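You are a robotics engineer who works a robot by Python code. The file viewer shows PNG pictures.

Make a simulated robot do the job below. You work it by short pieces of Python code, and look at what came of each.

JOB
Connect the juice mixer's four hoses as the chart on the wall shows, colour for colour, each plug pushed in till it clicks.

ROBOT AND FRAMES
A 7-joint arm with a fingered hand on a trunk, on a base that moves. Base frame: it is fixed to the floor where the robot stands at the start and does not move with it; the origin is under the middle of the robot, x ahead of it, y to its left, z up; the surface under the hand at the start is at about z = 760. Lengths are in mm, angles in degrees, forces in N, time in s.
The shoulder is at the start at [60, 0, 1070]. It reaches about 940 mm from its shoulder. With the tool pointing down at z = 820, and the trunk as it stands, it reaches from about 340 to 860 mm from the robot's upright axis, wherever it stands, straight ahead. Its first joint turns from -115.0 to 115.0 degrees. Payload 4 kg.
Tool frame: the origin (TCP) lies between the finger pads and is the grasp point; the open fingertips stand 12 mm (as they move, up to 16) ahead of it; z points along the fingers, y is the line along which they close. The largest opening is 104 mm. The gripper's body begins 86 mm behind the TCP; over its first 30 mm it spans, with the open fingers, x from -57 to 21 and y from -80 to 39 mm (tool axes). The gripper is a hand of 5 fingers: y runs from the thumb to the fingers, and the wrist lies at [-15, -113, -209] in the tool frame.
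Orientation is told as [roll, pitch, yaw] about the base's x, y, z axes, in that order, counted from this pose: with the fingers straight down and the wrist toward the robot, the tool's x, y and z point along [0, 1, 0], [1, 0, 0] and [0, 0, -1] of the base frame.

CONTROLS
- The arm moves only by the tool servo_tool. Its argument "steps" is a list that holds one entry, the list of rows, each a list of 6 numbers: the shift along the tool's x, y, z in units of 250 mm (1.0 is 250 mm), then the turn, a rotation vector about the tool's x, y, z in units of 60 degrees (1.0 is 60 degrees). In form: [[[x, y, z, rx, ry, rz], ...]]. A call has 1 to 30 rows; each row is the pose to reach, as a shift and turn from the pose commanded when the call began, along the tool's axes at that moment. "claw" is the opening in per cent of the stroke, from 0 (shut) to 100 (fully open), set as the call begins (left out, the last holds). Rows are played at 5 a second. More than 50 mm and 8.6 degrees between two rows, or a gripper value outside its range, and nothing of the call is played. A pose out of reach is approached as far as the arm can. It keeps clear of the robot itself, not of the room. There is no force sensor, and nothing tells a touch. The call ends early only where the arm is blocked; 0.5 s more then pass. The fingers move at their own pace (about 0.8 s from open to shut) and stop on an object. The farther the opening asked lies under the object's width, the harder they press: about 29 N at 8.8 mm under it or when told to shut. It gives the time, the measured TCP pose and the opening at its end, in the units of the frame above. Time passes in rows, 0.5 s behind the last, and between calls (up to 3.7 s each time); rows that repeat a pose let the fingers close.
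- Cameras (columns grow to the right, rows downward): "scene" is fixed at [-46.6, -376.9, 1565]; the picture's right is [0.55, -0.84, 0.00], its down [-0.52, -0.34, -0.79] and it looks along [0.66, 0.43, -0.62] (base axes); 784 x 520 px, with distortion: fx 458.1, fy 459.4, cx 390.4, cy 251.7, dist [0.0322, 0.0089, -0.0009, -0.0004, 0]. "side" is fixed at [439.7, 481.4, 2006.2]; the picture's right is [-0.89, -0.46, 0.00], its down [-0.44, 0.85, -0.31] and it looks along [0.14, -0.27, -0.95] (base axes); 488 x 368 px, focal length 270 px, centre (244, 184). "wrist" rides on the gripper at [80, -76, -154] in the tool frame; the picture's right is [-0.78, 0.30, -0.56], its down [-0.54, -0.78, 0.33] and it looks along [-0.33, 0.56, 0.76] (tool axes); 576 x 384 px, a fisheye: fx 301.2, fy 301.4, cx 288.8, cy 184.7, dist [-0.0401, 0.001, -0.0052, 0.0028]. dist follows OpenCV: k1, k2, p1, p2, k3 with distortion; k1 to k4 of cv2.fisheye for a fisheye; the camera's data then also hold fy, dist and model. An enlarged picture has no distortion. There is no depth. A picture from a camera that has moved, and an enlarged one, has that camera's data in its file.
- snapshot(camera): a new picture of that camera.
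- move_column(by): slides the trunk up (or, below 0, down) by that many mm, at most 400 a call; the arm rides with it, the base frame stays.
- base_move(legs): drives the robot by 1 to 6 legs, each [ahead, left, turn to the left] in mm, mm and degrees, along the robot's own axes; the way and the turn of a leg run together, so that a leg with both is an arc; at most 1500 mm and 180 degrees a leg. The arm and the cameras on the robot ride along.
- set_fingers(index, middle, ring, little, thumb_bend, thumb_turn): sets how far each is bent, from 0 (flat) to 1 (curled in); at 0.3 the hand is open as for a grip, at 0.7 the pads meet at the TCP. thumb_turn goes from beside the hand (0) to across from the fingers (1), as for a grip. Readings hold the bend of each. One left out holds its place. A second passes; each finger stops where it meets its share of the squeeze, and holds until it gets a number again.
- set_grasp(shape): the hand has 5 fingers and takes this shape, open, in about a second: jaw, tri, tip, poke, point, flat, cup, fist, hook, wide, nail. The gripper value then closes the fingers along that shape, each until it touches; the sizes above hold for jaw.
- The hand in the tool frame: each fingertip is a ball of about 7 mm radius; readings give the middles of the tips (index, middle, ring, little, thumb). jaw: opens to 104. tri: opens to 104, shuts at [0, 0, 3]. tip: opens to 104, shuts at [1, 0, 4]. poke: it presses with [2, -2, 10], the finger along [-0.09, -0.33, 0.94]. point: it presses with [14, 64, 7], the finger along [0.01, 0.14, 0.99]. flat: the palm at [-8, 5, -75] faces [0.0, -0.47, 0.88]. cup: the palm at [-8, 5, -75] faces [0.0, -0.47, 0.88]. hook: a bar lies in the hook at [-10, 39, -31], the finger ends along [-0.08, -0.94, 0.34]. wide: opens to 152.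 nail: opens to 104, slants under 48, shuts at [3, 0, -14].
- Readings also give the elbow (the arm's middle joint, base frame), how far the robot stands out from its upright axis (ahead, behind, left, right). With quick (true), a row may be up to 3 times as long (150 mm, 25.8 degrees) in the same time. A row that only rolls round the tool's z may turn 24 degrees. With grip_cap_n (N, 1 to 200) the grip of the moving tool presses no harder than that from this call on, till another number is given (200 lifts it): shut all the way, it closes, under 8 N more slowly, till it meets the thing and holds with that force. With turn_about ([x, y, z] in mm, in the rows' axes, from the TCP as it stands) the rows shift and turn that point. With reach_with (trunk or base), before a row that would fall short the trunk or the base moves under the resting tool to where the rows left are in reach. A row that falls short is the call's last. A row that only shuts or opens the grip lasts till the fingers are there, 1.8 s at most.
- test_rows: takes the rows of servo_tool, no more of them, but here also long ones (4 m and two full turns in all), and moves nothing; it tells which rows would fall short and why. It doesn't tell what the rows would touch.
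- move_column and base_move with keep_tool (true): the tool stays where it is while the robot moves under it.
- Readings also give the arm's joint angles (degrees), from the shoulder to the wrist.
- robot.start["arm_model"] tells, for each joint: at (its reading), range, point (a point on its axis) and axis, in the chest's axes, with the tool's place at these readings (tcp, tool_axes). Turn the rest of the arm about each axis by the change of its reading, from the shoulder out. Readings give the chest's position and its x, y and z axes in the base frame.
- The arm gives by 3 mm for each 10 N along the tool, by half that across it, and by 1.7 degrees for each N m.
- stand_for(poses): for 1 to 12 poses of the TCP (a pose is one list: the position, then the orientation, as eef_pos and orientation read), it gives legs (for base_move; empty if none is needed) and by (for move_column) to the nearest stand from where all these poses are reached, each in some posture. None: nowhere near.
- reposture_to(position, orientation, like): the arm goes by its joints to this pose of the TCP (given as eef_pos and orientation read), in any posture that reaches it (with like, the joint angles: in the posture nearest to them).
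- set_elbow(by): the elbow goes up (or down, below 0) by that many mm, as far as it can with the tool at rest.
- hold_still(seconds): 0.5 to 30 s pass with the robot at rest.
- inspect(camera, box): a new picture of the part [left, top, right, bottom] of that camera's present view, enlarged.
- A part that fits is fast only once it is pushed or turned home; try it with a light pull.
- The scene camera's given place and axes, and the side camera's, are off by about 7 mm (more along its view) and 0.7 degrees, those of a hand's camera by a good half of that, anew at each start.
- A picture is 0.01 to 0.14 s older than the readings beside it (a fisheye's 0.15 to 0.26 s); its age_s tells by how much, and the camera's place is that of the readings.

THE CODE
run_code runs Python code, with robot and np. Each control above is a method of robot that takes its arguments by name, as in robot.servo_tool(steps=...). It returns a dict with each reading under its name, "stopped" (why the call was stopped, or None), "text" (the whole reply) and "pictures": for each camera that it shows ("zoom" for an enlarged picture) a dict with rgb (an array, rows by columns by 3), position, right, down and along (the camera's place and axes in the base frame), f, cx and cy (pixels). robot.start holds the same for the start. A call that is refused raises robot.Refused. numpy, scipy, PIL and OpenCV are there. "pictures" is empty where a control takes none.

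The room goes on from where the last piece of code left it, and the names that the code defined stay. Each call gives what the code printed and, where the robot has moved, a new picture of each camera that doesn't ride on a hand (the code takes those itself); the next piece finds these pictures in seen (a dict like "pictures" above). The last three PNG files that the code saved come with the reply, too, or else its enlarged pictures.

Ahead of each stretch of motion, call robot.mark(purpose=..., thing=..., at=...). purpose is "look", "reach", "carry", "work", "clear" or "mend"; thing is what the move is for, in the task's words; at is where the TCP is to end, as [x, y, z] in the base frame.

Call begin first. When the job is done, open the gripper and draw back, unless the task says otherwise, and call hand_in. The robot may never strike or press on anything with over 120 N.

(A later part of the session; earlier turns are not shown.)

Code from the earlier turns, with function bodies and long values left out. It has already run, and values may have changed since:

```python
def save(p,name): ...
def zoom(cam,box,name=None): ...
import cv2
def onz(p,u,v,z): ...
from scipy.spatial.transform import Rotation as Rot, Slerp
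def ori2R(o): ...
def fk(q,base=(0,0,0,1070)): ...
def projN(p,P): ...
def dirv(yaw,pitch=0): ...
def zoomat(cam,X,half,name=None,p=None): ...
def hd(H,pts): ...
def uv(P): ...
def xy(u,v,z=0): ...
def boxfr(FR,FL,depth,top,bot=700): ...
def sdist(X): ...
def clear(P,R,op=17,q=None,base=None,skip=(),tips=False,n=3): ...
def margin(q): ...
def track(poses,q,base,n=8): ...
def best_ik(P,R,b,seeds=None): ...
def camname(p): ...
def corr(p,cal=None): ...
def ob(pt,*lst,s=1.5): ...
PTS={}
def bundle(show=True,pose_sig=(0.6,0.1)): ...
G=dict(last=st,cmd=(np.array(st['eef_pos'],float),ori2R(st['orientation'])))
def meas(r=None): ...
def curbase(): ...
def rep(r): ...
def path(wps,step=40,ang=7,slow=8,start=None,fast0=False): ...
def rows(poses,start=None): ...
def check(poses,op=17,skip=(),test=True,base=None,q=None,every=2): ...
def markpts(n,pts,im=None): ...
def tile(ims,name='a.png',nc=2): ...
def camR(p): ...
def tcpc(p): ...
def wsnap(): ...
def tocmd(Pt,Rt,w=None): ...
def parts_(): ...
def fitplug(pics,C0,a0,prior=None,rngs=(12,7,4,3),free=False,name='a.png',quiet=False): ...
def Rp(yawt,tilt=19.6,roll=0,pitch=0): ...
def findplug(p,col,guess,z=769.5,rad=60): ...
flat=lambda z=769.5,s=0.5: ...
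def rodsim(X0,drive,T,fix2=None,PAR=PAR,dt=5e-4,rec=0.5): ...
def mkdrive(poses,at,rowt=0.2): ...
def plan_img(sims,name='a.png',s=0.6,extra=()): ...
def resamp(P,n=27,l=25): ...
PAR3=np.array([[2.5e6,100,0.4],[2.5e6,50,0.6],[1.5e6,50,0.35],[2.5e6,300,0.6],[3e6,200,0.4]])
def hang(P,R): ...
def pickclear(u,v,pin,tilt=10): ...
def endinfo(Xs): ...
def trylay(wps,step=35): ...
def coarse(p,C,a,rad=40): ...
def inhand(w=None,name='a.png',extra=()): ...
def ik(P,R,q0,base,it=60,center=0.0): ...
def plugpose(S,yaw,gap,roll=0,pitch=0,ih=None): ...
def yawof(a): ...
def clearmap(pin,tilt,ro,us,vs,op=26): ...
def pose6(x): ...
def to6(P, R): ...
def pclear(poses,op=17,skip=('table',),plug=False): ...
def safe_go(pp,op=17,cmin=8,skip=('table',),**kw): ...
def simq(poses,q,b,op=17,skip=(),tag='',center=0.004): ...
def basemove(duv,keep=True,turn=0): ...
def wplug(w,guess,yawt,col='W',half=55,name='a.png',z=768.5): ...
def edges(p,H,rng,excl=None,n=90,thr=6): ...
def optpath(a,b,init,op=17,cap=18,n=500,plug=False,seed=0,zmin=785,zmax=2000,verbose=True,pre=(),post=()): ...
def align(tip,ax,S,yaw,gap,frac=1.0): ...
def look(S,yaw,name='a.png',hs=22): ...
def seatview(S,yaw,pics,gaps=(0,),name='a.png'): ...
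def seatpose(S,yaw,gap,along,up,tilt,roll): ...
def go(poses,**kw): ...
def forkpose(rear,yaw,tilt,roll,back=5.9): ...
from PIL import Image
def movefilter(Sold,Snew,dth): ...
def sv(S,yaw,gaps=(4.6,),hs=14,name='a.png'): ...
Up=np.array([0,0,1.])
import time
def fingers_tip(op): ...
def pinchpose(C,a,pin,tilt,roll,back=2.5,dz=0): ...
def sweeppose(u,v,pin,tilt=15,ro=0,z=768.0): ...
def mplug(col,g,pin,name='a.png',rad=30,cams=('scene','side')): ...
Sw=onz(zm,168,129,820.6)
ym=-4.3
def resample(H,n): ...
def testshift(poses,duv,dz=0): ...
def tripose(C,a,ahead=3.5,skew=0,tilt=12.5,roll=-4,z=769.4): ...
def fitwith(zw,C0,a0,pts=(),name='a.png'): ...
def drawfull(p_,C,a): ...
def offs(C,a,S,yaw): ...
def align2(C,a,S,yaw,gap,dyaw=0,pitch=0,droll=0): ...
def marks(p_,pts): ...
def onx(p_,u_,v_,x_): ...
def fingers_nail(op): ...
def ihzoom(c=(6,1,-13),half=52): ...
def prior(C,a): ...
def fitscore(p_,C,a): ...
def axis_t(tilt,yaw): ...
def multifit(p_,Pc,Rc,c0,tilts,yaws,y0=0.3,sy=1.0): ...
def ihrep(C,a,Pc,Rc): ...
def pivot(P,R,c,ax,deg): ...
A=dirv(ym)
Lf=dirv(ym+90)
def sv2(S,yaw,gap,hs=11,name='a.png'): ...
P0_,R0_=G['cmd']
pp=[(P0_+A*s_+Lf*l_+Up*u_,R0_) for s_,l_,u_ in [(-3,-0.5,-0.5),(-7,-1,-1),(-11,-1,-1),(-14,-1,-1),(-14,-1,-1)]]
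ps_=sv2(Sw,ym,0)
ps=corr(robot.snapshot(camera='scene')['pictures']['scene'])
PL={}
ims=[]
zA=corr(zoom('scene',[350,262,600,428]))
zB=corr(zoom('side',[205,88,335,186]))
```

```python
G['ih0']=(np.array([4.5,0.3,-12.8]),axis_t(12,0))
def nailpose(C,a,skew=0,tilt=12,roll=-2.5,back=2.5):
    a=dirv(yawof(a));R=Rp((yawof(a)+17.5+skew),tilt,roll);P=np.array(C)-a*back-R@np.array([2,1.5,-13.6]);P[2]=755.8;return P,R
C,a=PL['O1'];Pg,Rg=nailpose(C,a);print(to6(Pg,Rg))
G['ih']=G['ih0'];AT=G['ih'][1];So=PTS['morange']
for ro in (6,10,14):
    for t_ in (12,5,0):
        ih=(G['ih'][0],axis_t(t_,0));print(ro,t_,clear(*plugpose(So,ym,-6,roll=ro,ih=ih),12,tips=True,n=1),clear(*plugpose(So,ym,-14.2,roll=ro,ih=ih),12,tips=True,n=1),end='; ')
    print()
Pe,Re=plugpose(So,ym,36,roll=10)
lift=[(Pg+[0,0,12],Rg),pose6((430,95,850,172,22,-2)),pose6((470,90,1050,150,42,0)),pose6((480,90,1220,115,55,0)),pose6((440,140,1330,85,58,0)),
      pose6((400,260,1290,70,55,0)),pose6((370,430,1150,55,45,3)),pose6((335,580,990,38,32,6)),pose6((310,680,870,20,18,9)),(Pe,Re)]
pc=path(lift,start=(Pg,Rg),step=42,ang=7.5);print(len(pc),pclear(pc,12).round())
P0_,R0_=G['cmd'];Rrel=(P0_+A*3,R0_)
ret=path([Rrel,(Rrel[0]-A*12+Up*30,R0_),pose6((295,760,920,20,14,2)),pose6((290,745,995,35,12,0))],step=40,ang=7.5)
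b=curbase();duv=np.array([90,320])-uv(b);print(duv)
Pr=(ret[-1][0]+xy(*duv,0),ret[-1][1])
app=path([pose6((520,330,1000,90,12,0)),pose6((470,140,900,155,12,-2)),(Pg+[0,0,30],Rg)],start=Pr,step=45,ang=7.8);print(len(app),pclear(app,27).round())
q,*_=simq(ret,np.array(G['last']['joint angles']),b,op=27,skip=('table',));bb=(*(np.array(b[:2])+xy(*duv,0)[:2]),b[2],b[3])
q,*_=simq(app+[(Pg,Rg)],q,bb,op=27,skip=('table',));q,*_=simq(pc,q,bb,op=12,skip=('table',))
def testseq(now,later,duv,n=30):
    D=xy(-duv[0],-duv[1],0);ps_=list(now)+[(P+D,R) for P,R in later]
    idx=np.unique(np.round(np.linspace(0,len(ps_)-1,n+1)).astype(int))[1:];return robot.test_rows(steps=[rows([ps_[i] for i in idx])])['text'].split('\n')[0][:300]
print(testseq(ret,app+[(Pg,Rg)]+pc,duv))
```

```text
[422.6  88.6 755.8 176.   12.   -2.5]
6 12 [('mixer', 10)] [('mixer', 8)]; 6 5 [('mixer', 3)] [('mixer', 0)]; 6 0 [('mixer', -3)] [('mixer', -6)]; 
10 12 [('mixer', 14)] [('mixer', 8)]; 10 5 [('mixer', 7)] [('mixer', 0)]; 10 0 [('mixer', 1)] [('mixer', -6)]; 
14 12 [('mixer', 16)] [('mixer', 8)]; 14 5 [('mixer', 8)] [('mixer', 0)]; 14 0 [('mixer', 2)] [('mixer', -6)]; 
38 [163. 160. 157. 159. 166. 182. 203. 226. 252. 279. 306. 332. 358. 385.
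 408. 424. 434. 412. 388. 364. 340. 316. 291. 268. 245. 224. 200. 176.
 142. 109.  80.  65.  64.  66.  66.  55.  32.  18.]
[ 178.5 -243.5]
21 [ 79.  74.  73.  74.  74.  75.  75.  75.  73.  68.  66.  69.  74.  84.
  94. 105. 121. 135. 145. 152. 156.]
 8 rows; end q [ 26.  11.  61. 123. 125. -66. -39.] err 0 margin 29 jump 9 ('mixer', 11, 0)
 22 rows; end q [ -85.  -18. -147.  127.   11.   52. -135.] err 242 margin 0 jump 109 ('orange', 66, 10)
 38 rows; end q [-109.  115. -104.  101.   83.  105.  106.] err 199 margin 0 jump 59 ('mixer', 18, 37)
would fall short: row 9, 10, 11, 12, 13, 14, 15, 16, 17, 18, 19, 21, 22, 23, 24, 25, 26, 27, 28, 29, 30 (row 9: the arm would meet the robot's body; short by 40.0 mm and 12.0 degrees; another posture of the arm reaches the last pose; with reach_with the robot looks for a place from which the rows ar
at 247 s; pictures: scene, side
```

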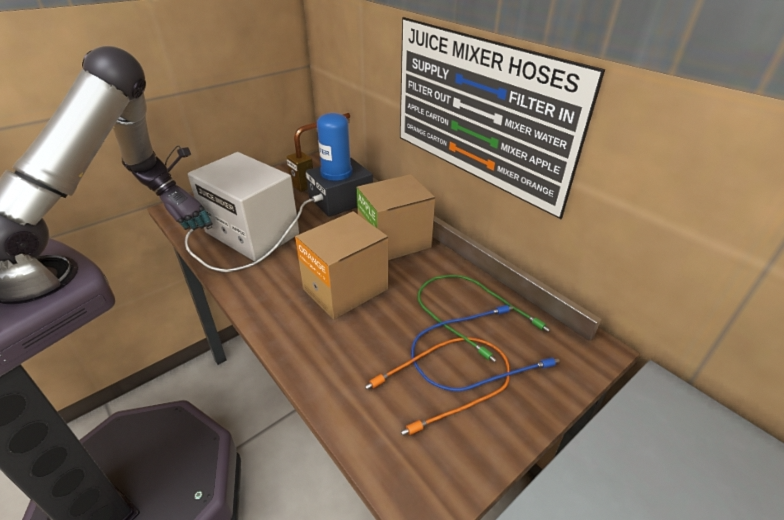

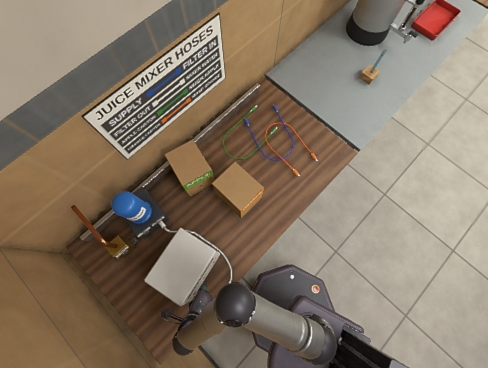

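```python
def baseat(u,v,zt=1069,h=0):
    p_=xy(u,v,0);return (p_[0],p_[1],h,zt)
def track(poses,q,bb,center=0.004,it=12):
    em=0;mm=999;jump=0;dmin=999;Q=[]
    sh=np.array([bb[0]+60,bb[1],bb[3]])
    for p_,R_ in poses:
        q1,e=ik(p_,R_,q,bb,it=it,center=center);jump=max(jump,abs(q1-q).max());q=q1;em=max(em,e);mm=min(mm,margin(q).min());Q.append(q)
        dmin=min(dmin,np.linalg.norm(p_+R_@np.array([-15,-113,-209.])-sh))
        if e>15:break
    return np.array(Q),em,mm,jump,dmin
def starts(P,R,bb):
    out=[];W=P+R@np.array([-15,-113,-209.]);az=np.degrees(np.arctan2(W[1]-bb[1],W[0]-bb[0]-60))-bb[2]
    for s_ in [(0,30,60,-150),(0,-30,60,150),(0,-130,-60,20),(0,130,-60,-20),(0,0,50,0)]:
        q,e=ik(P,R,[-az,55,s_[0],90,s_[1],s_[2],s_[3]],bb,it=40,center=0.03)
        if e<1 and margin(q).min()>6 and all(abs(q-o).max()>25 for o in out):out.append(q)
    return out
t0=time.time()
for bu in [(-40,330),(-20,230),(40,200),(110,220)]:
  for zt in (1069,1250):
    bb=baseat(*bu,zt)
    for q in starts(Pg,Rg,bb):
        Q,em,mm,jump,dmin=track(pc,q,bb);print(bu,zt,q.round(),'->',len(Q),Q[-1].round(),'e %.0f m %.0f j %.0f d %.0f'%(em,mm,jump,dmin))
print(time.time()-t0)
```

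```text
(-40, 330) 1069 [  57.   71.   -2.   60.   26.   84. -133.] -> 7 [ 72.  71.  58.  35.  -9. 115. -66.] e 23 m 0 j 41 d 606
(-40, 330) 1069 [  51.   72.  -14.   60. -144.  -87.   42.] -> 7 [  64.   65.   25.   37. -164. -115.  103.] e 16 m 0 j 24 d 606
(-40, 330) 1069 [ 82.  84.  54.  60. 153. -84.  74.] -> 7 [  73.   74.   66.   37.  164. -115.  117.] e 16 m 0 j 8 d 606
(-40, 330) 1069 [  77.   79.   42.   60.  -15.   82. -112.] -> 7 [ 72.  71.  58.  35.  -9. 115. -66.] e 23 m 0 j 17 d 606
(-40, 330) 1250 [  57.   99.   -2.   36.   27.   81. -135.] -> 27 [112. -18. 108. 149. 164.  24. -87.] e 21 m 0 j 49 d 180
(-40, 330) 1250 [  53.   99.  -14.   36. -139.  -83.   42.] -> 38 [-14.  87.  46.  82.  94. -75.  13.] e 0 m 0 j 47 d 180
(-40, 330) 1250 [ 72. 105.  48.  36. 151. -81.  62.] -> 16 [107.  74.  95.  73. 164. -74. 172.] e 38 m 0 j 10 d 557
(-40, 330) 1250 [  70.  103.   40.   36.  -20.   80. -121.] -> 27 [112. -18. 108. 149. 164.  24. -87.] e 21 m 0 j 44 d 180
(-20, 230) 1069 [  50.   62.   -1.   81.   31.   71. -135.] -> 21 [-25. -18. -51. 113.  33.  40.  12.] e 102 m 0 j 75 d 379
(-20, 230) 1069 [  43.   63.  -12.   81. -140.  -75.   40.] -> 21 [  76.  -18.   26.  111. -115.  -66.  172.] e 50 m 0 j 28 d 379
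(-20, 230) 1069 [ 84.  79.  55.  81. 153. -70.  83.] -> 13 [ 88.  68. 100.  54. 164. -96. 172.] e 38 m 0 j 9 d 532
(-20, 230) 1069 [  78.   73.   44.   81.  -14.   67. -105.] -> 21 [-26. -18. -51. 112.  31.  41.  13.] e 101 m 0 j 76 d 379
(-20, 230) 1250 [  51.   89.    0.   62.   31.   64. -138.] -> 26 [ 85. -18.  92. 145. 164.  15. -80.] e 35 m 0 j 39 d 188
(-20, 230) 1250 [  44.   89.  -11.   62. -135.  -68.   36.] -> 28 [112. -18. 147. 139.  83. -27.  24.] e 30 m 0 j 49 d 188
(-20, 230) 1250 [ 75.  99.  45.  62. 152. -63.  71.] -> 15 [107.  75.  95.  86. 164. -67. 172.] e 34 m 0 j 9 d 508
(-20, 230) 1250 [  73.   97.   41.   62.  -23.   62. -111.] -> 26 [ 85. -18.  92. 145. 164.  15. -80.] e 35 m 0 j 36 d 188
(40, 200) 1069 [  52.   56.    0.   96.   31.   63. -140.] -> 19 [ 36. -18. -18. 107.  57.  73. -10.] e 26 m 0 j 40 d 411
(40, 200) 1069 [  43.   57.  -11.   96. -139.  -67.   34.] -> 19 [  36.  -18.  -18.  107. -123.  -73.  170.] e 26 m 0 j 38 d 411
(40, 200) 1069 [ 89.  74.  53.  96. 154. -61.  84.] -> 12 [ 98.  71. 105.  73. 164. -92. 172.] e 26 m 0 j 10 d 466
(40, 200) 1069 [  84.   69.   44.   96.  -15.   58. -104.] -> 19 [ 48. -18. -10. 108.  60.  76. -12.] e 22 m 0 j 46 d 411
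(40, 200) 1250 [  53.   84.    2.   78.   32.   54. -145.] -> 20 [ 68. -18.  12. 141.  79.  61. -45.] e 16 m 0 j 18 d 231
(40, 200) 1250 [  45.   85.   -9.   78. -133.  -59.   27.] -> 20 [  68.  -18.   12.  141. -101.  -61.  135.] e 16 m 0 j 32 d 231
(40, 200) 1250 [ 81.  95.  40.  78. 152. -53.  72.] -> 15 [112.  76.  97.  94. 164. -66. 172.] e 52 m 0 j 9 d 448
(40, 200) 1250 [  80.   94.   39.   78.  -26.   52. -109.] -> 20 [ 40. -18. -12. 141.  75.  53. -43.] e 16 m 0 j 50 d 231
(110, 220) 1069 [  60.   54.    1.  105.   27.   59. -146.] -> 19 [ 21. -18. -44. 111.  53.  82. -14.] e 96 m 0 j 70 d 396
(110, 220) 1069 [  50.   54.  -12.  105. -143.  -64.   26.] -> 19 [  42.  -18.  -30.  111. -122.  -88.  163.] e 75 m 0 j 47 d 396
(110, 220) 1069 [ 98.  70.  49. 105. 154. -59.  78.] -> 12 [110.  73. 110.  81. 164. -94. 172.] e 33 m 0 j 12 d 424
(110, 220) 1069 [  94.   66.   43.  105.  -18.   57. -109.] -> 19 [ 86. -18.  12. 113.  62.  92. -20.] e 84 m 0 j 11 d 396
(110, 220) 1250 [  61.   82.    2.   87.   28.   49. -151.] -> 20 [ 11. -18. -58. 145.  58.  59. -42.] e 97 m 0 j 68 d 207
(110, 220) 1250 [  51.   83.   -9.   87. -135.  -55.   19.] -> 20 [  11.  -18.  -58.  145. -122.  -60.  138.] e 97 m 0 j 68 d 207
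(110, 220) 1250 [ 88.  92.  35.  87. 152. -49.  67.] -> 13 [112.  87. 100.  92. 155. -84. 172.] e 25 m 0 j 15 d 465
(110, 220) 1250 [  89.   92.   36.   87.  -30.   49. -112.] -> 20 [ 11. -18. -58. 145.  58.  59. -42.] e 97 m 0 j 68 d 207
8.019638061523438
at 247 s; pictures: none, as the robot has not moved
```

```python
up_w=[(Pg+[0,0,12],Rg),pose6((428,90,830,168,17,-2)),pose6((480,85,950,125,27,0)),pose6((540,60,1090,75,40,0)),pose6((560,50,1240,20,50,0)),pose6((550,50,1385,-25,55,0))]
dn_w=[pose6((500,70,1340,-28,55,0)),pose6((455,220,1215,-28,50,0)),pose6((410,410,1060,-20,40,2)),pose6((360,580,920,-3,27,6)),pose6((322,680,840,10,16,9)),(Pe,Re)]
pu=path(up_w,start=(Pg,Rg),step=42,ang=7.8,slow=20);pd=path(dn_w,start=up_w[-1],step=42,ang=7.5);print(len(pu),len(pd),pclear(pd,12).round())
for bu in [(-70,330),(-50,380),(-90,300)]:
    bb=baseat(*bu)
    for q in starts(Pg,Rg,bb)[:2]:
        Q,em,mm,jump,dmin=track(pu+pd,q,bb);print(bu,q.round(),'->',len(Q),Q[-1].round(),'e %.0f m %.0f j %.0f d %.0f'%(em,mm,jump,dmin))
bb=baseat(-70,330);Q=track(pu+pd,starts(Pg,Rg,bb)[0],bb)[0];print(Q[::4].round())
print(PAR3)
o=trylay([up_w[-1]]+dn_w+[plugpose(So,ym,-14,roll=10)],step=42)
plan_img([list(o[2:,0]),list(o[-1])],'a.png')
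```

```text
29 25 [379. 403. 416. 387. 354. 324. 295. 268. 243. 223. 198. 174. 151. 131.
 113. 101.  66.  40.  36.  40.  46.  52.  43.  27.  18.]
(-70, 330) [  55.   75.   -2.   52.   27.   87. -130.] -> 54 [-75.  64. -51.  90.  22.  55. 125.] e 0 m 22 j 19 d 410
(-70, 330) [  50.   76.  -13.   52. -143.  -90.   45.] -> 21 [ 10.  34. -69.  81. -95. -50. 172.] e 17 m 0 j 28 d 538
(-50, 380) [  60.   78.   -2.   45.   24.   92. -132.] -> 54 [-77.  58. -49. 102.  19.  48. 125.] e 0 m 17 j 18 d 365
(-50, 380) [  55.   79.  -14.   45. -144.  -95.   44.] -> 22 [  3.  28. -76.  80. -97. -45. 172.] e 106 m 0 j 30 d 550
(-90, 300) [  52.   75.   -2.   52.   29.   86. -128.] -> 54 [-73.  68. -53.  81.  25.  61. 124.] e 0 m 23 j 19 d 443
(-90, 300) [  47.   75.  -13.   52. -141.  -89.   48.] -> 21 [ -5.  41. -89.  82. -84. -55. 172.] e 80 m 0 j 43 d 537
[[  55.   73.   -2.   53.   27.   89. -129.]
 [  57.   63.   -3.   53.   37.   93. -102.]
 [  58.   56.   -4.   54.   47.   87.  -74.]
 [  59.   48.   -6.   59.   57.   75.  -50.]
 [  55.   34.  -10.   71.   63.   57.  -29.]
 [  40.   21.  -21.   80.   53.   34.    5.]
 [   2.   21.  -57.   74.   10.   33.   73.]
 [  -3.   34.  -74.   52.    2.   59.  102.]
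 [ -35.   33.  -93.   82.   -9.   50.  115.]
 [ -59.   43. -100.   99.   -7.   53.  125.]
 [ -72.   50.  -94.  107.   -0.   57.  131.]
 [ -80.   54.  -81.  108.    9.   58.  134.]
 [ -81.   58.  -65.  102.   17.   56.  132.]
 [ -76.   63.  -52.   91.   22.   55.  126.]]
[[2500000.      100.        0.4]
 [2500000.       50.        0.6]
 [1500000.       50.        0.3]
 [2500000.      300.        0.6]
 [3000000.      200.        0.4]]
hang [495.1  75.6] [745.6 746.5 744.3 742.5 745. ] T 5.2
   end [430. 186.] z 768 pin 303 clear (5, 8)
   end [435. 179.] z 768 pin 300 clear (13, 8)
   end [453. 186.] z 768 pin 302 clear (6, 8)
   end [446. 169.] z 768 pin 298 clear (23, 8)
   end [421. 183.] z 768 pin 302 clear (9, 8)
at 247 s; pictures: a.png
```

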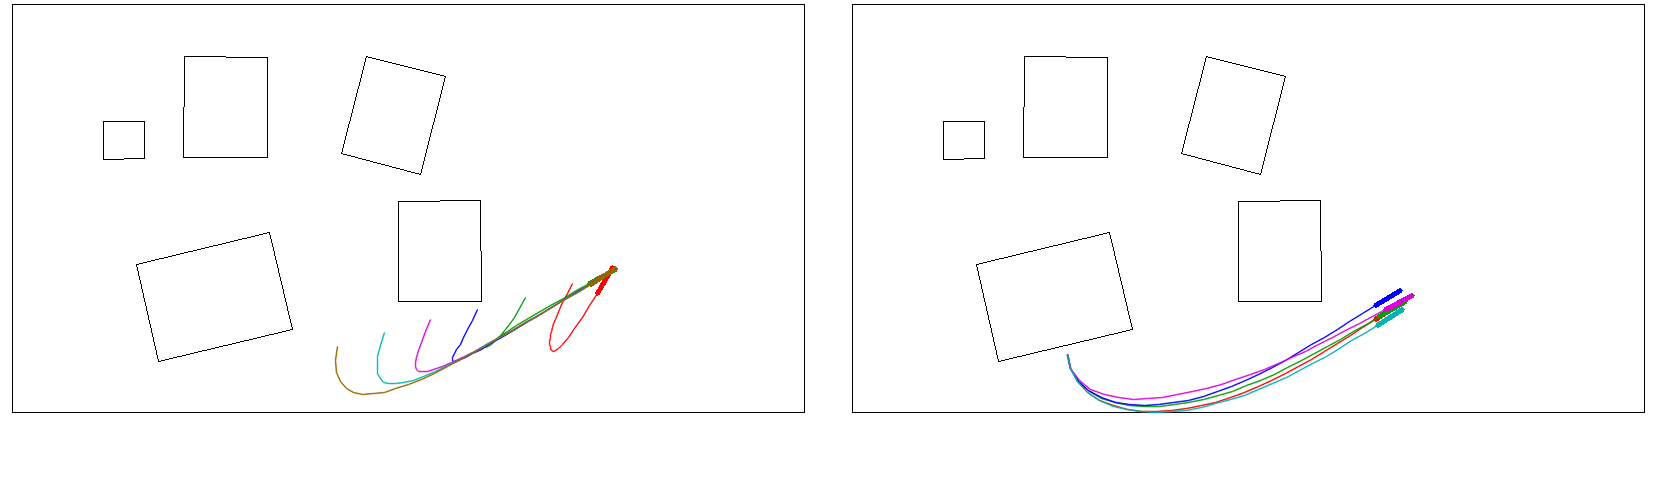

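```python
P0_,R0_=G['cmd'];Rrel=(P0_+A*3,R0_)
ret=[Rrel]+path([(Rrel[0]-A*10+Up*28,R0_),pose6((305,765,915,15,14,2)),pose6((305,745,1000,25,12,0))],start=Rrel,step=42,ang=7.5)
print(pclear(ret,27).round())
robot.mark(purpose='clear',thing='white hose plug in MIXER WATER',at=[float(x) for x in ret[-1][0]])
if safe_go(ret,op=27,cmin=4,claw=28,grip_cap_n=15):
    zc=corr(zoomat('scene',Sw-A*14,14,None));save(drawfull(zc,Sw-A*13.55,A),'a.png')
    robot.mark(purpose='reach',thing='orange hose plug',at=[float(x) for x in Pg])
    duv=np.array([-70,330])-uv(curbase());basemove(duv,keep=False);G['cmd']=meas();print(to6(*G['cmd']))
    b=curbase();q0=np.array(G['last']['joint angles']);Ph=(Pg+xy(10,10,235),Rp(165,12,0))
    q1,e=ik(*Ph,[55,55,-2,60,27,90,-120],b,it=60,center=0.02);print(q1.round(),e)
    for s_ in np.linspace(0,1,9):
        q_=q0+(q1-q0)*s_;p_,R_=fk(q_,b)[:2];print(uv(p_).round(),round(p_[2]),clear(p_,R_,28,q_,b,n=1),end=' ')
```

```text
[ 5. 11. 23. 41. 52. 53. 58. 66. 72.]
 9 rows; end q [ 22.  17.  57. 117. 125. -75. -33.] err 0 margin 34 jump 8 ('mixer', 5, 0)
t 249.2 pos [512.7, 621.0, 1000.7] ori [11.7, -0.1, -82.4] w 28.6 q [22.7, 16.3, 57.9, 117.5, 126.0, -74.5, -33.1] base [84.6, 564.0, -0.2] 1069.7 stopped None
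t 251.0 pos [463.1, 390.8, 1000.9] ori [11.9, -0.1, -82.4] w 28.6 q [22.7, 16.3, 57.9, 117.5, 126.0, -74.5, -33.1] base [33.3, 333.2, 0.0] 1067.9 stopped None
base uv [-68.4 327.8]
[ 324.2  512.  1000.9   25.1   11.9   -0.1]
[  56.   49.   -0.   58.   30.   98. -112.] 0.00020523140186137344
[323. 510.] 1001 [('mixer', 121)] [440. 538.] 1018 [('mixer', 80)] [542. 533.] 1050 [('mixer', 124)] [613. 498.] 1079 [('orange', 153)] [648. 443.] 1089 [('orange', 147)] [646. 373.] 1073 [('orange', 130)] [608. 287.] 1038 [('orange', 107)] [534. 192.] 1004 [('orange', 116)] [433.  99.] 991 [('orange', 173)]
at 251 s; pictures: scene, side, a.png
```

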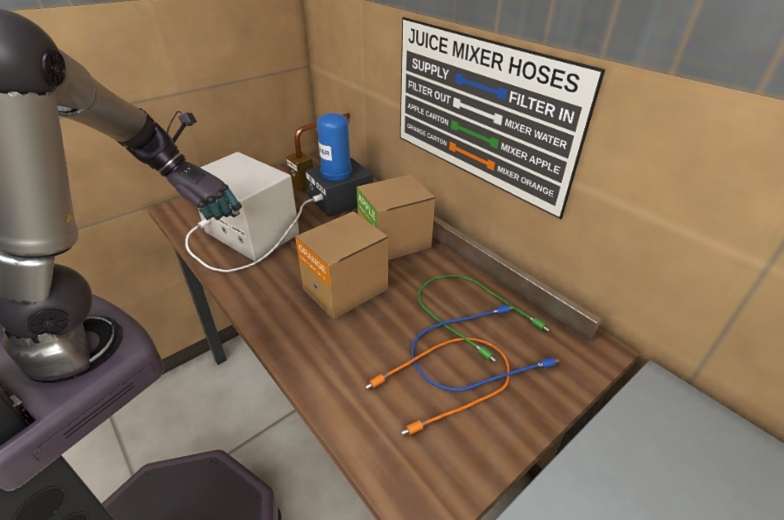

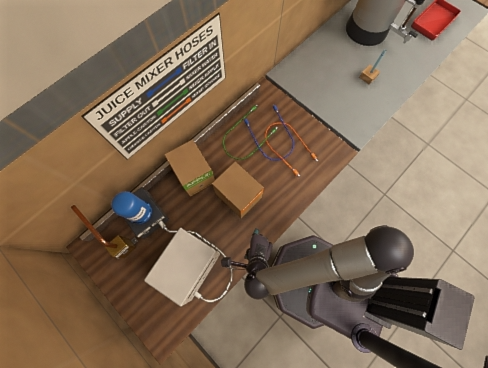

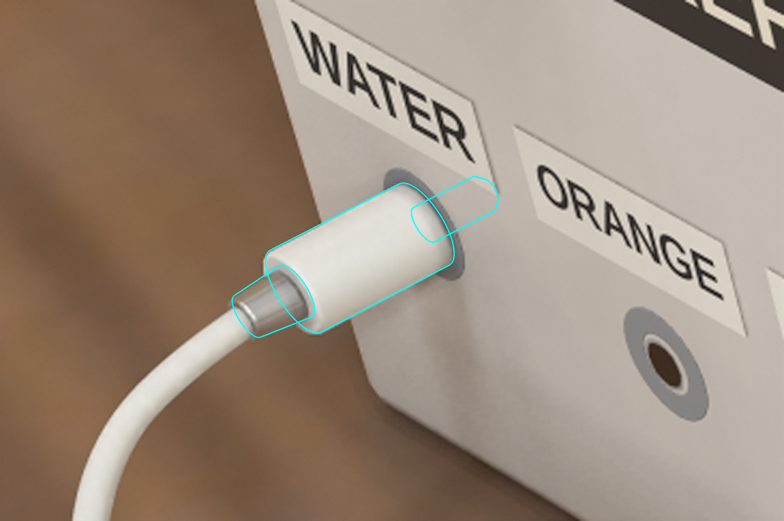

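```python
RZ=np.array([[0,1,0],[1,0,0],[0,0,-1.]]).T
def R2ori(R):return [float(x) for x in Rot.from_matrix(R@RZ.T).as_euler('xyz',degrees=True)]
print(np.abs(ori2R(R2ori(Ph[1]))-Ph[1]).max())
r=rep(robot.reposture_to(position=[float(x) for x in Ph[0]],orientation=R2ori(Ph[1]),like=[float(x) for x in q1]));G['cmd']=Ph;print(to6(*meas()))
Pp=Pg+[0,0,32]
pre=path([(Pp,Rg)],step=45,ang=7.5)
up_w=[(Pg+[0,0,12],Rg),pose6((428,90,830,168,17,-2)),pose6((480,85,950,125,27,0)),pose6((540,60,1090,75,40,0)),pose6((560,50,1245,20,50,0)),pose6((520,30,1420,-25,55,0))]
dn_w=[pose6((455,-5,1390,-30,55,0)),pose6((425,100,1290,-30,53,0)),pose6((415,250,1180,-28,49,0)),pose6((395,420,1050,-20,40,2)),pose6((355,585,915,-3,27,6)),pose6((322,680,840,10,16,9)),(Pe,Re)]
pu=path(up_w,start=(Pg,Rg),step=42,ang=7.8,slow=15);pd=path(dn_w,start=up_w[-1],step=42,ang=7.5);print(len(pu),len(pd),pclear(pd,12).round())
print(testshift(pre+[(Pg,Rg)]+pu+pd,(0,0)))
b=curbase();Q,em,mm,jump,dmin=track(pre+[(Pg,Rg)]+pu+pd,np.array(G['last']['joint angles']),b);print(Q[::6].round(),em,mm,jump,dmin)
if safe_go(pre,op=27,cmin=20,claw=27):
    w=wsnap();Cw,aw=wplug(w,C,176,'O');print('cmd',to6(*G['cmd']),'meas',to6(*meas()),'cam',to6(*tcpc(w)))
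```

```text
1.1102230246251565e-16
t 257.3 pos [442.1, -36.9, 991.5] ori [12.0, -0.1, 57.6] w 28.6 q [56.6, 49.0, 1.6, 58.5, 28.6, 97.6, -111.5] base [33.2, 332.8, 0.0] 1066.8 stopped None
[432.7  97.7 991.5 165.1  12.   -0.1]
29 27 [409. 436. 457. 465. 438. 404. 370. 338. 308. 278. 251. 227. 204. 181.
 158. 137. 121. 107.  72.  45.  38.  42.  47.  52.  44.  28.  18.]
would fall short: row 17, 26 (row 17: joint 4 at its end (1 is at the shoulder); short by 47.0 mm and 256.0 degrees; another posture of the arm reaches the last pose; with reach_with the robot looks for a place from which the rows are in reach)
[[  57.   51.    2.   59.   28.   96. -113.]
 [  57.   70.    3.   55.   23.   88. -128.]
 [  59.   62.    2.   54.   33.   91. -100.]
 [  61.   51.    0.   57.   50.   80.  -61.]
 [  57.   32.   -6.   72.   60.   54.  -27.]
 [  23.   17.  -34.   78.   23.   29.   47.]
 [   2.   28.  -66.   49.   -5.   62.  101.]
 [ -51.   20. -100.   91.  -29.   51.  125.]
 [ -73.   38.  -98.  108.  -18.   56.  139.]
 [ -80.   47.  -76.  109.   -2.   58.  145.]
 [ -75.   56.  -50.   96.   11.   54.  135.]] 5.610989934322832e-05 18.600883896034006 19.101279056536413 402.12500153015907
 7 rows; end q [  57.   70.    3.   55.   23.   88. -128.] err 0 margin 19 jump 4 ('orange', 150, 2)
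t 259.3 pos [428.1, -41.6, 785.6] ori [12.0, -2.8, 68.5] w 27.6 q [56.8, 70.1, 2.1, 55.4, 23.8, 87.7, -128.6] base [33.2, 332.8, 0.0] 1066.6 stopped None
plug [418.9  89.8] 768.4 pin 178.3 tool [-0.3 -0.6 16.8]
cmd [422.6  88.6 787.8 176.   12.   -2.5] meas [420.8  89.1 785.6 176.   12.   -2.8] cam [422.1  89.4 784.9 176.1  12.   -2.6]
at 259 s; pictures: scene, side, a.png
```

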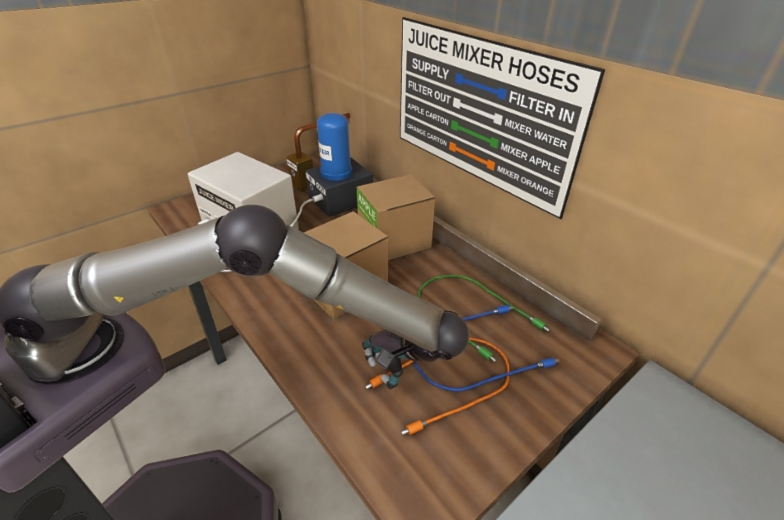

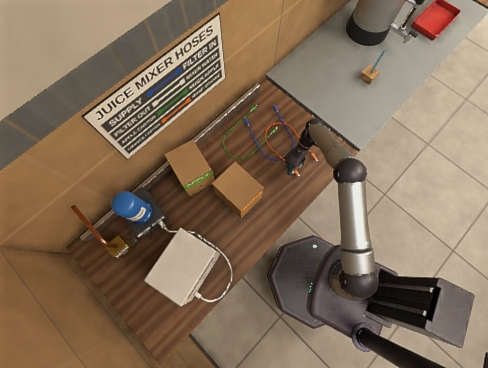

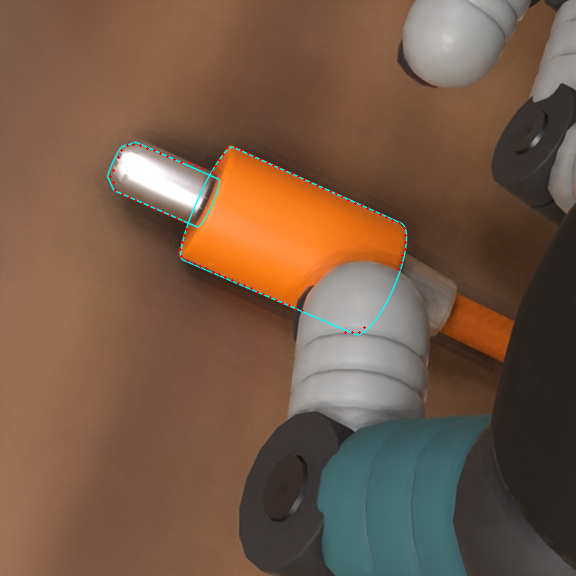

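```python
rows0=rows
def rows(poses):
    out=np.array(rows0(poses),float);prev=np.zeros(3)
    for r_ in out:
        v=r_[3:]*60;n=np.linalg.norm(v)
        if n>1e-6:
            alt=v*(n-360)/n
            if np.linalg.norm(alt-prev)<np.linalg.norm(v-prev):v=alt
        prev=v;r_[3:]=v/60
    return out.tolist()
Pc,Rc=tcpc(w);Pt,Rg=nailpose(Cw,aw,skew=-1);Pg=G['cmd'][0]+(Pt-Pc);Pg[2]=758.0;print(to6(Pg,Rg))
dn=path([(Pg+[0,0,10],Rg),(Pg,Rg)],step=14,ang=4,slow=4)
up_w[0]=(Pg+[0,0,12],Rg);pu=path(up_w,start=(Pg,Rg),step=42,ang=7.8,slow=15)
print(testshift(dn+pu+pd,(0,0)));print(testshift(dn+pu,(0,0)))
```

```text
[421.1  88.1 758.  177.3  12.   -2.5]
every row is in reach
every row is in reach
at 259 s; pictures: scene, side
```

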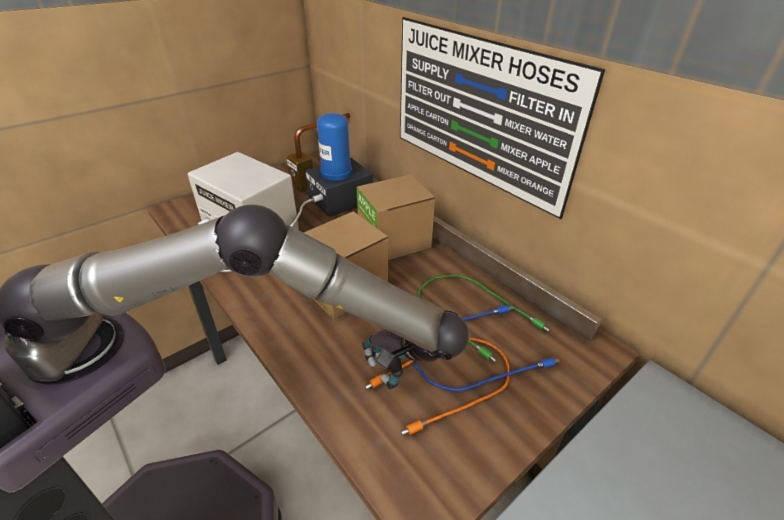

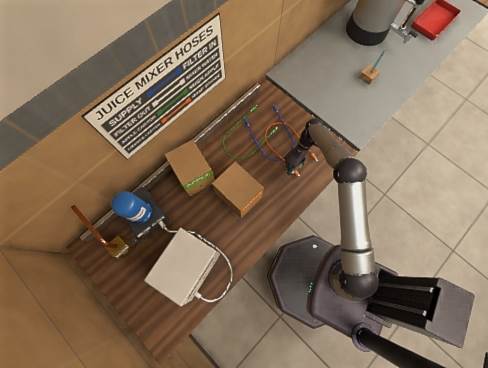

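```python
go(dn);print(to6(*meas()))
go([(Pg,Rg)]*2,claw=3,grip_cap_n=15);print(to6(*meas()),G['last']['fingertips'])
z_a=ihzoom();w_a=wsnap()
if 7<G['last']['gripper_width']<20:
    robot.mark(purpose='carry',thing='orange hose plug',at=[float(x) for x in Pe])
    go(pu);print(G['last']['fingertips'])
    z_b=ihzoom();w=wsnap();Pc,Rc=tcpc(w);C0=Pc+Rc@G['ih'][0];a0=Rc@G['ih'][1]
    tile([z_a['rgb'],drawfull(z_b,C0,a0)],'a.png')
else: save(z_a,'a.png')
```

```text
t 260.5 pos [427.4, -41.1, 758.4] ori [12.1, -2.6, 69.7] w 27.6 q [56.8, 73.5, 2.3, 53.7, 23.1, 86.6, -129.9] base [33.2, 332.8, 0.0] 1066.6 stopped None
[420.   89.3 758.4 177.2  12.1  -2.6]
t 262.4 pos [427.4, -41.1, 758.4] ori [12.1, -2.6, 69.7] w 9.1 q [56.8, 73.5, 2.3, 53.7, 23.1, 86.5, -129.9] base [33.2, 332.8, 0.0] 1066.6 stopped None
[420.   89.3 758.4 177.2  12.1  -2.6] [[2.4, 10.6, -13.6], [-7.7, -3.5, -54.4], [-23.5, -6.8, -62.8], [-35.5, -7.4, -68.3], [2.6, -13.8, -14.3]]
t 269.5 pos [504.0, -127.6, 1418.3] ori [55.2, 0.0, -132.3] w 9.1 q [0.1, 28.4, -70.1, 50.7, -2.0, 60.7, 99.5] base [33.2, 332.8, 0.0] 1068.8 stopped None
[[2.9, 11.1, -13.4], [-8.1, -1.9, -59.4], [-24.8, -3.7, -65.6], [-37.1, -6.0, -71.0], [2.6, -13.8, -14.3]]
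at 270 s; pictures: scene, side, a.png
```

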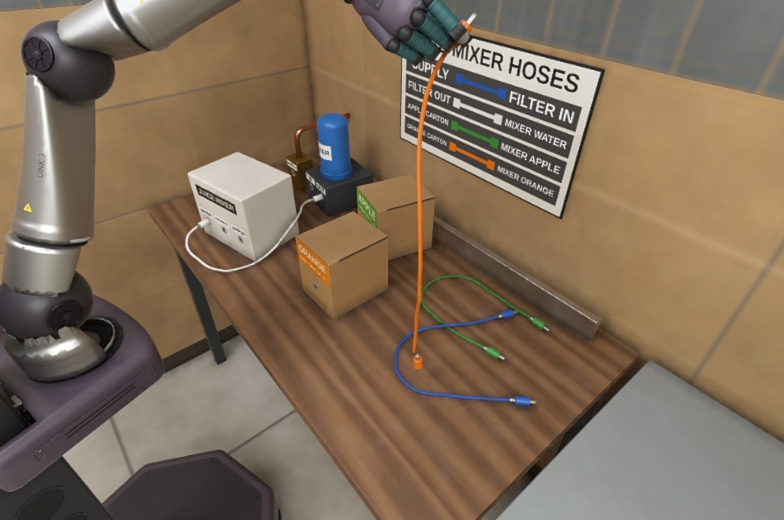

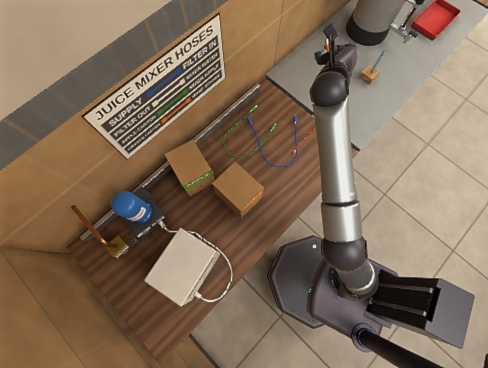

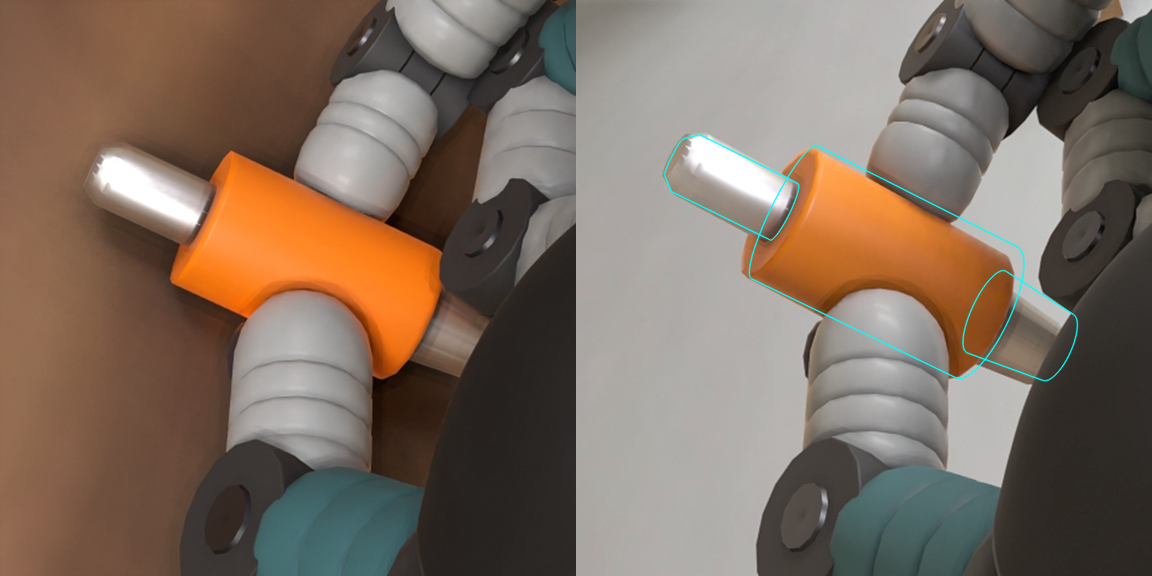

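```python
G['ih']=(np.array([4.8,0.3,-12.8]),axis_t(6,0))
Pe,Re=plugpose(So,ym,36,roll=11);dn_w[-1]=(Pe,Re);dn_w[-2]=pose6((320,680,840,10,12,9))
pd=path(dn_w,step=42,ang=7.5);print(len(pd),pclear(pd,12).round()[-8:])
go(pd);print(G['last']['fingertips'])
z_b=ihzoom();w=wsnap();Pc,Rc=tcpc(w);z_e=corr(zoomat('scene',So-A*34,13,None));z_d=corr(zoomat('side',So-A*34,9,None))
C3,a3=multifit(z_b,Pc,Rc,(5,0,-13),(6,-2),(0,));ihrep(C3,a3,Pc,Rc);offs(C3,a3,So,ym);print('cam-meas',Pc-meas()[0],'meas-cmd',meas()[0]-G['cmd'][0])
tile([drawfull(z_b,C3,a3),drawfull(z_e,C3,a3),drawfull(z_d,C3,a3)],'a.png')
```

```text
27 [45. 38. 42. 48. 53. 38. 20.  9.]
t 279.5 pos [509.1, 585.1, 805.9] ori [6.0, 11.0, -94.5] w 9.3 q [-70.2, 60.9, -45.7, 87.7, 19.2, 58.7, 122.6] base [33.2, 332.8, 0.0] 1069.0 stopped None
[[5.8, 10.7, -14.1], [-8.1, -1.9, -59.4], [-24.8, -3.7, -65.6], [-37.1, -6.0, -71.0], [4.8, -15.7, -14.6]]
scores [np.int64(82), np.int64(75)]
tool c [  6.   -0.7 -10.3] tilt -1.1 yaw -1.1 tip [ 33.7  -1.2 -10.9]
tip off (along,left,up) [-34.1, 3.9, -0.5] yaw err -0.4 pitch 7.0
cam-meas [0.4 1.7 0. ] meas-cmd [ 0.5  1.  -1.8]
at 280 s; pictures: scene, side, a.png
```

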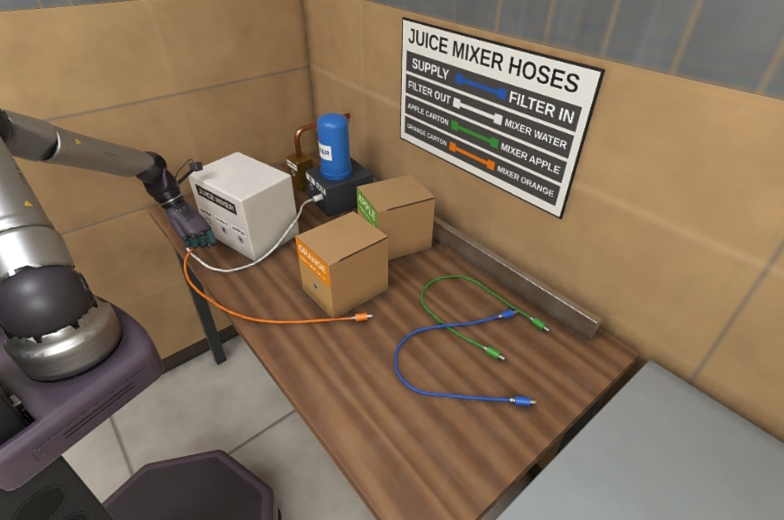

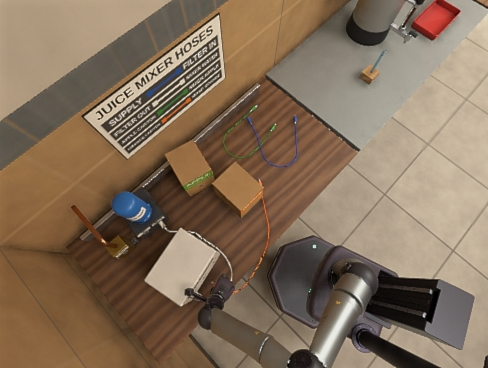

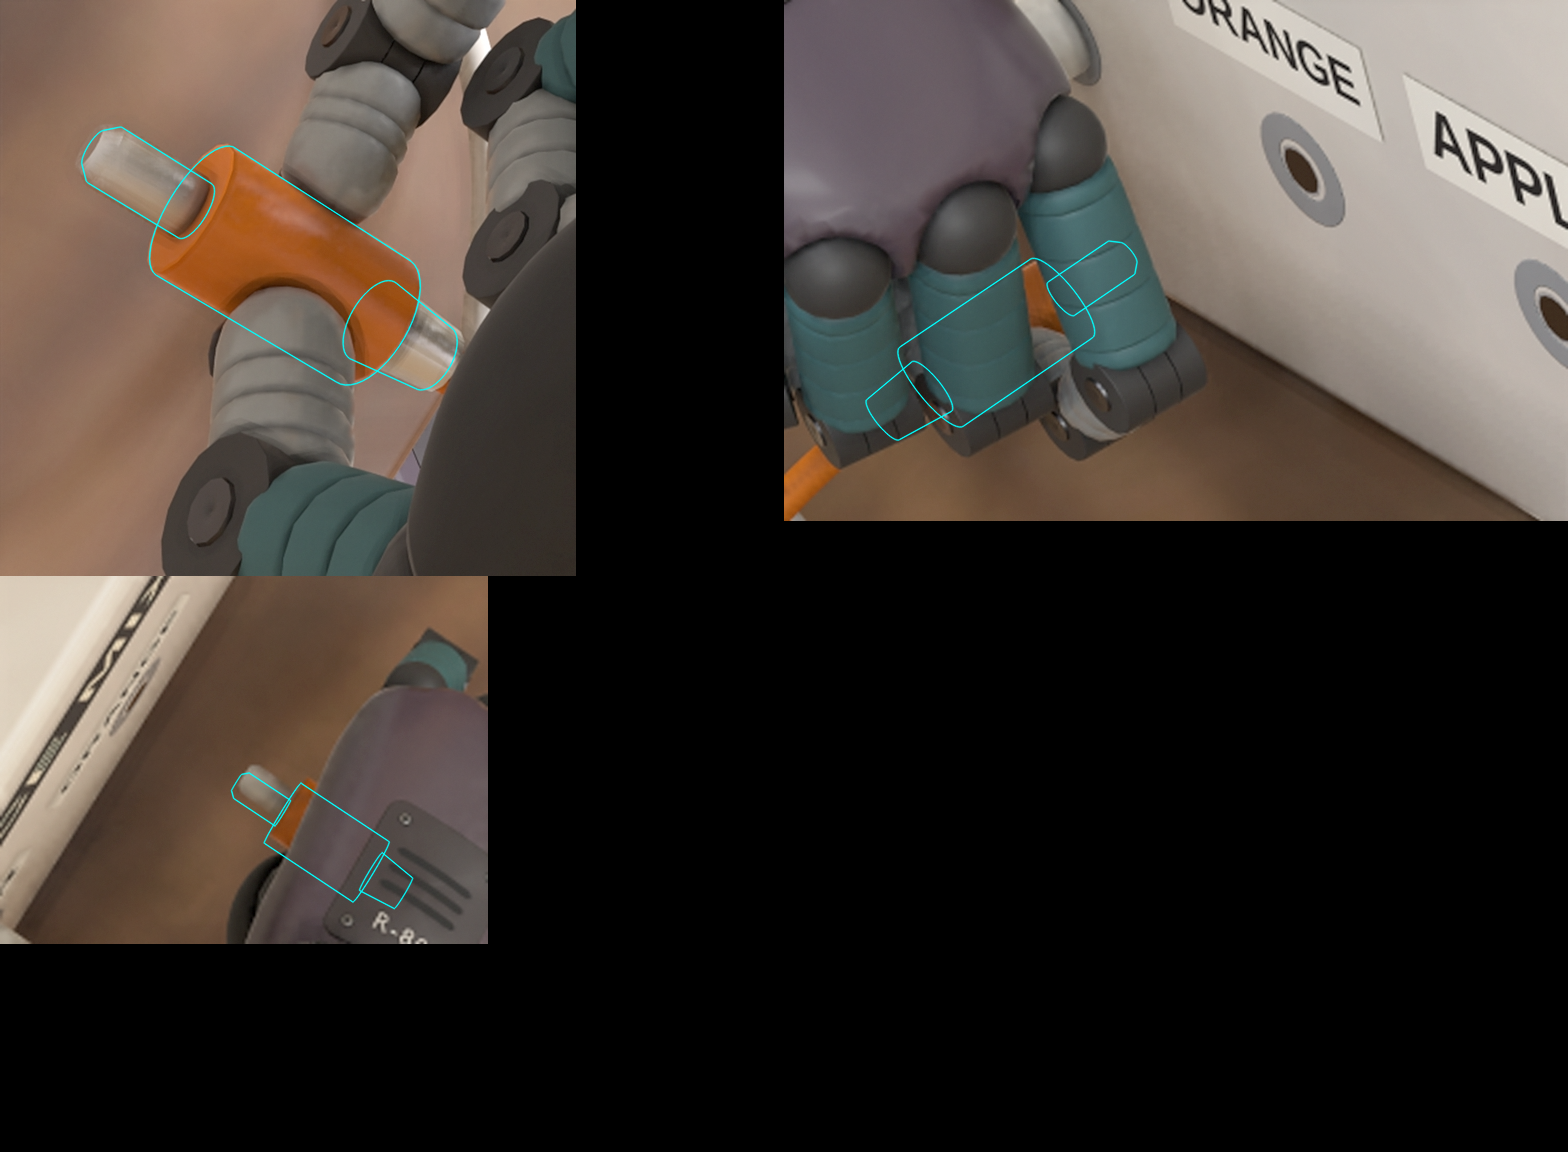

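```python
def enter(S,yaw,C3,a3,corrv,thing,pit=3.,dyaw=-1,roll=None,depth=6,mintilt=3.,cmin=1,dz=0.3):
    A=dirv(yaw);w=wsnap();Pc,Rc=tcpc(w);z_f=corr(zoomat('wrist',Pc+Rc@np.array([6,1,-13.]),52,None,w))
    C4,a4=fitplug([z_f],C3,a3,prior=lambda C,a:[(Rc[:,1]@(C-Pc)-0.3)/1.0],name=None,rngs=(12,7,3),quiet=True);sc=fitscore(z_f,C4,a4);ihrep(C4,a4,Pc,Rc);offs(C4+corrv,a4,S,yaw)
    at=Rc.T@a4;tih=np.degrees(np.arctan2(at[2],at[0]));dtip=(C4+a4*27.75)-(C3+a3*27.75);pit=max(pit,mintilt-tih)
    dr=0 if roll is None else roll-to6(*G['cmd'])[5]
    Pa,Ra=align2(C4+corrv,a4,S+[0,0,dz],yaw,0,dyaw=dyaw,pitch=pit,droll=dr);cl=clear(Pa+A*depth,Ra,12,tips=True,n=1);print('score',sc,'drift',dtip,to6(Pa,Ra),'pitch',pit,cl)
    G['zf']=drawfull(z_f,C4,a4);G['c']=Rc.T@(C4-Pc);G['fit']=(C4,a4)
    if sc>45 and pit<9.5 and cl[0][1]>=cmin and np.linalg.norm(dtip)<5:
        robot.mark(purpose='work',thing=thing,at=[float(x) for x in Pa+A*14])
        go(path([(Pa-A*7,Ra)],step=16,ang=5,slow=8)+[(Pa+A*s_,Ra) for s_ in np.linspace(-3,depth,4)]);return True
    print('NOT RUN');return False
ok=enter(So,ym,C3,a3,np.array([-0.2,-1.7,0]),'orange hose plug into MIXER ORANGE',pit=4,roll=12,mintilt=3.5)
ps_=sv2(So,ym,8.2 if ok else 48);save(G['zf'],'b.png')
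```

```text
tool c [  6.1  -0.5 -10. ] tilt -1.3 yaw -0.5 tip [ 33.8  -0.8 -10.6]
tip off (along,left,up) [-34.0, 1.8, -0.8] yaw err -1.1 pitch 7.0
score 73 drift [ 0.1 -0.4 -0.2] [342.5 716.  810.1  12.9   3.7  12. ] pitch 4.758492864624578 [('mixer', 9)]
t 281.8 pos [545.4, 582.1, 808.9] ori [3.4, 11.9, -94.8] w 9.0 q [-63.0, 62.6, -44.2, 80.4, 19.5, 62.4, 118.5] base [33.1, 332.8, 0.0] 1069.0 stopped None
cmd [348.3 717.4 810.1  12.9   3.7  12. ] meas [345.1 719.2 808.9  12.7   3.4  11.9] cam [345.  719.9 808.9  12.7   3.5  12.2]
defl along,left,up [-2.7  2.5 -1.2] [[4.8, 11.0, -13.4], [4.8, -15.7, -14.6]]
at 282 s; pictures: scene, side, a.png, b.png
```

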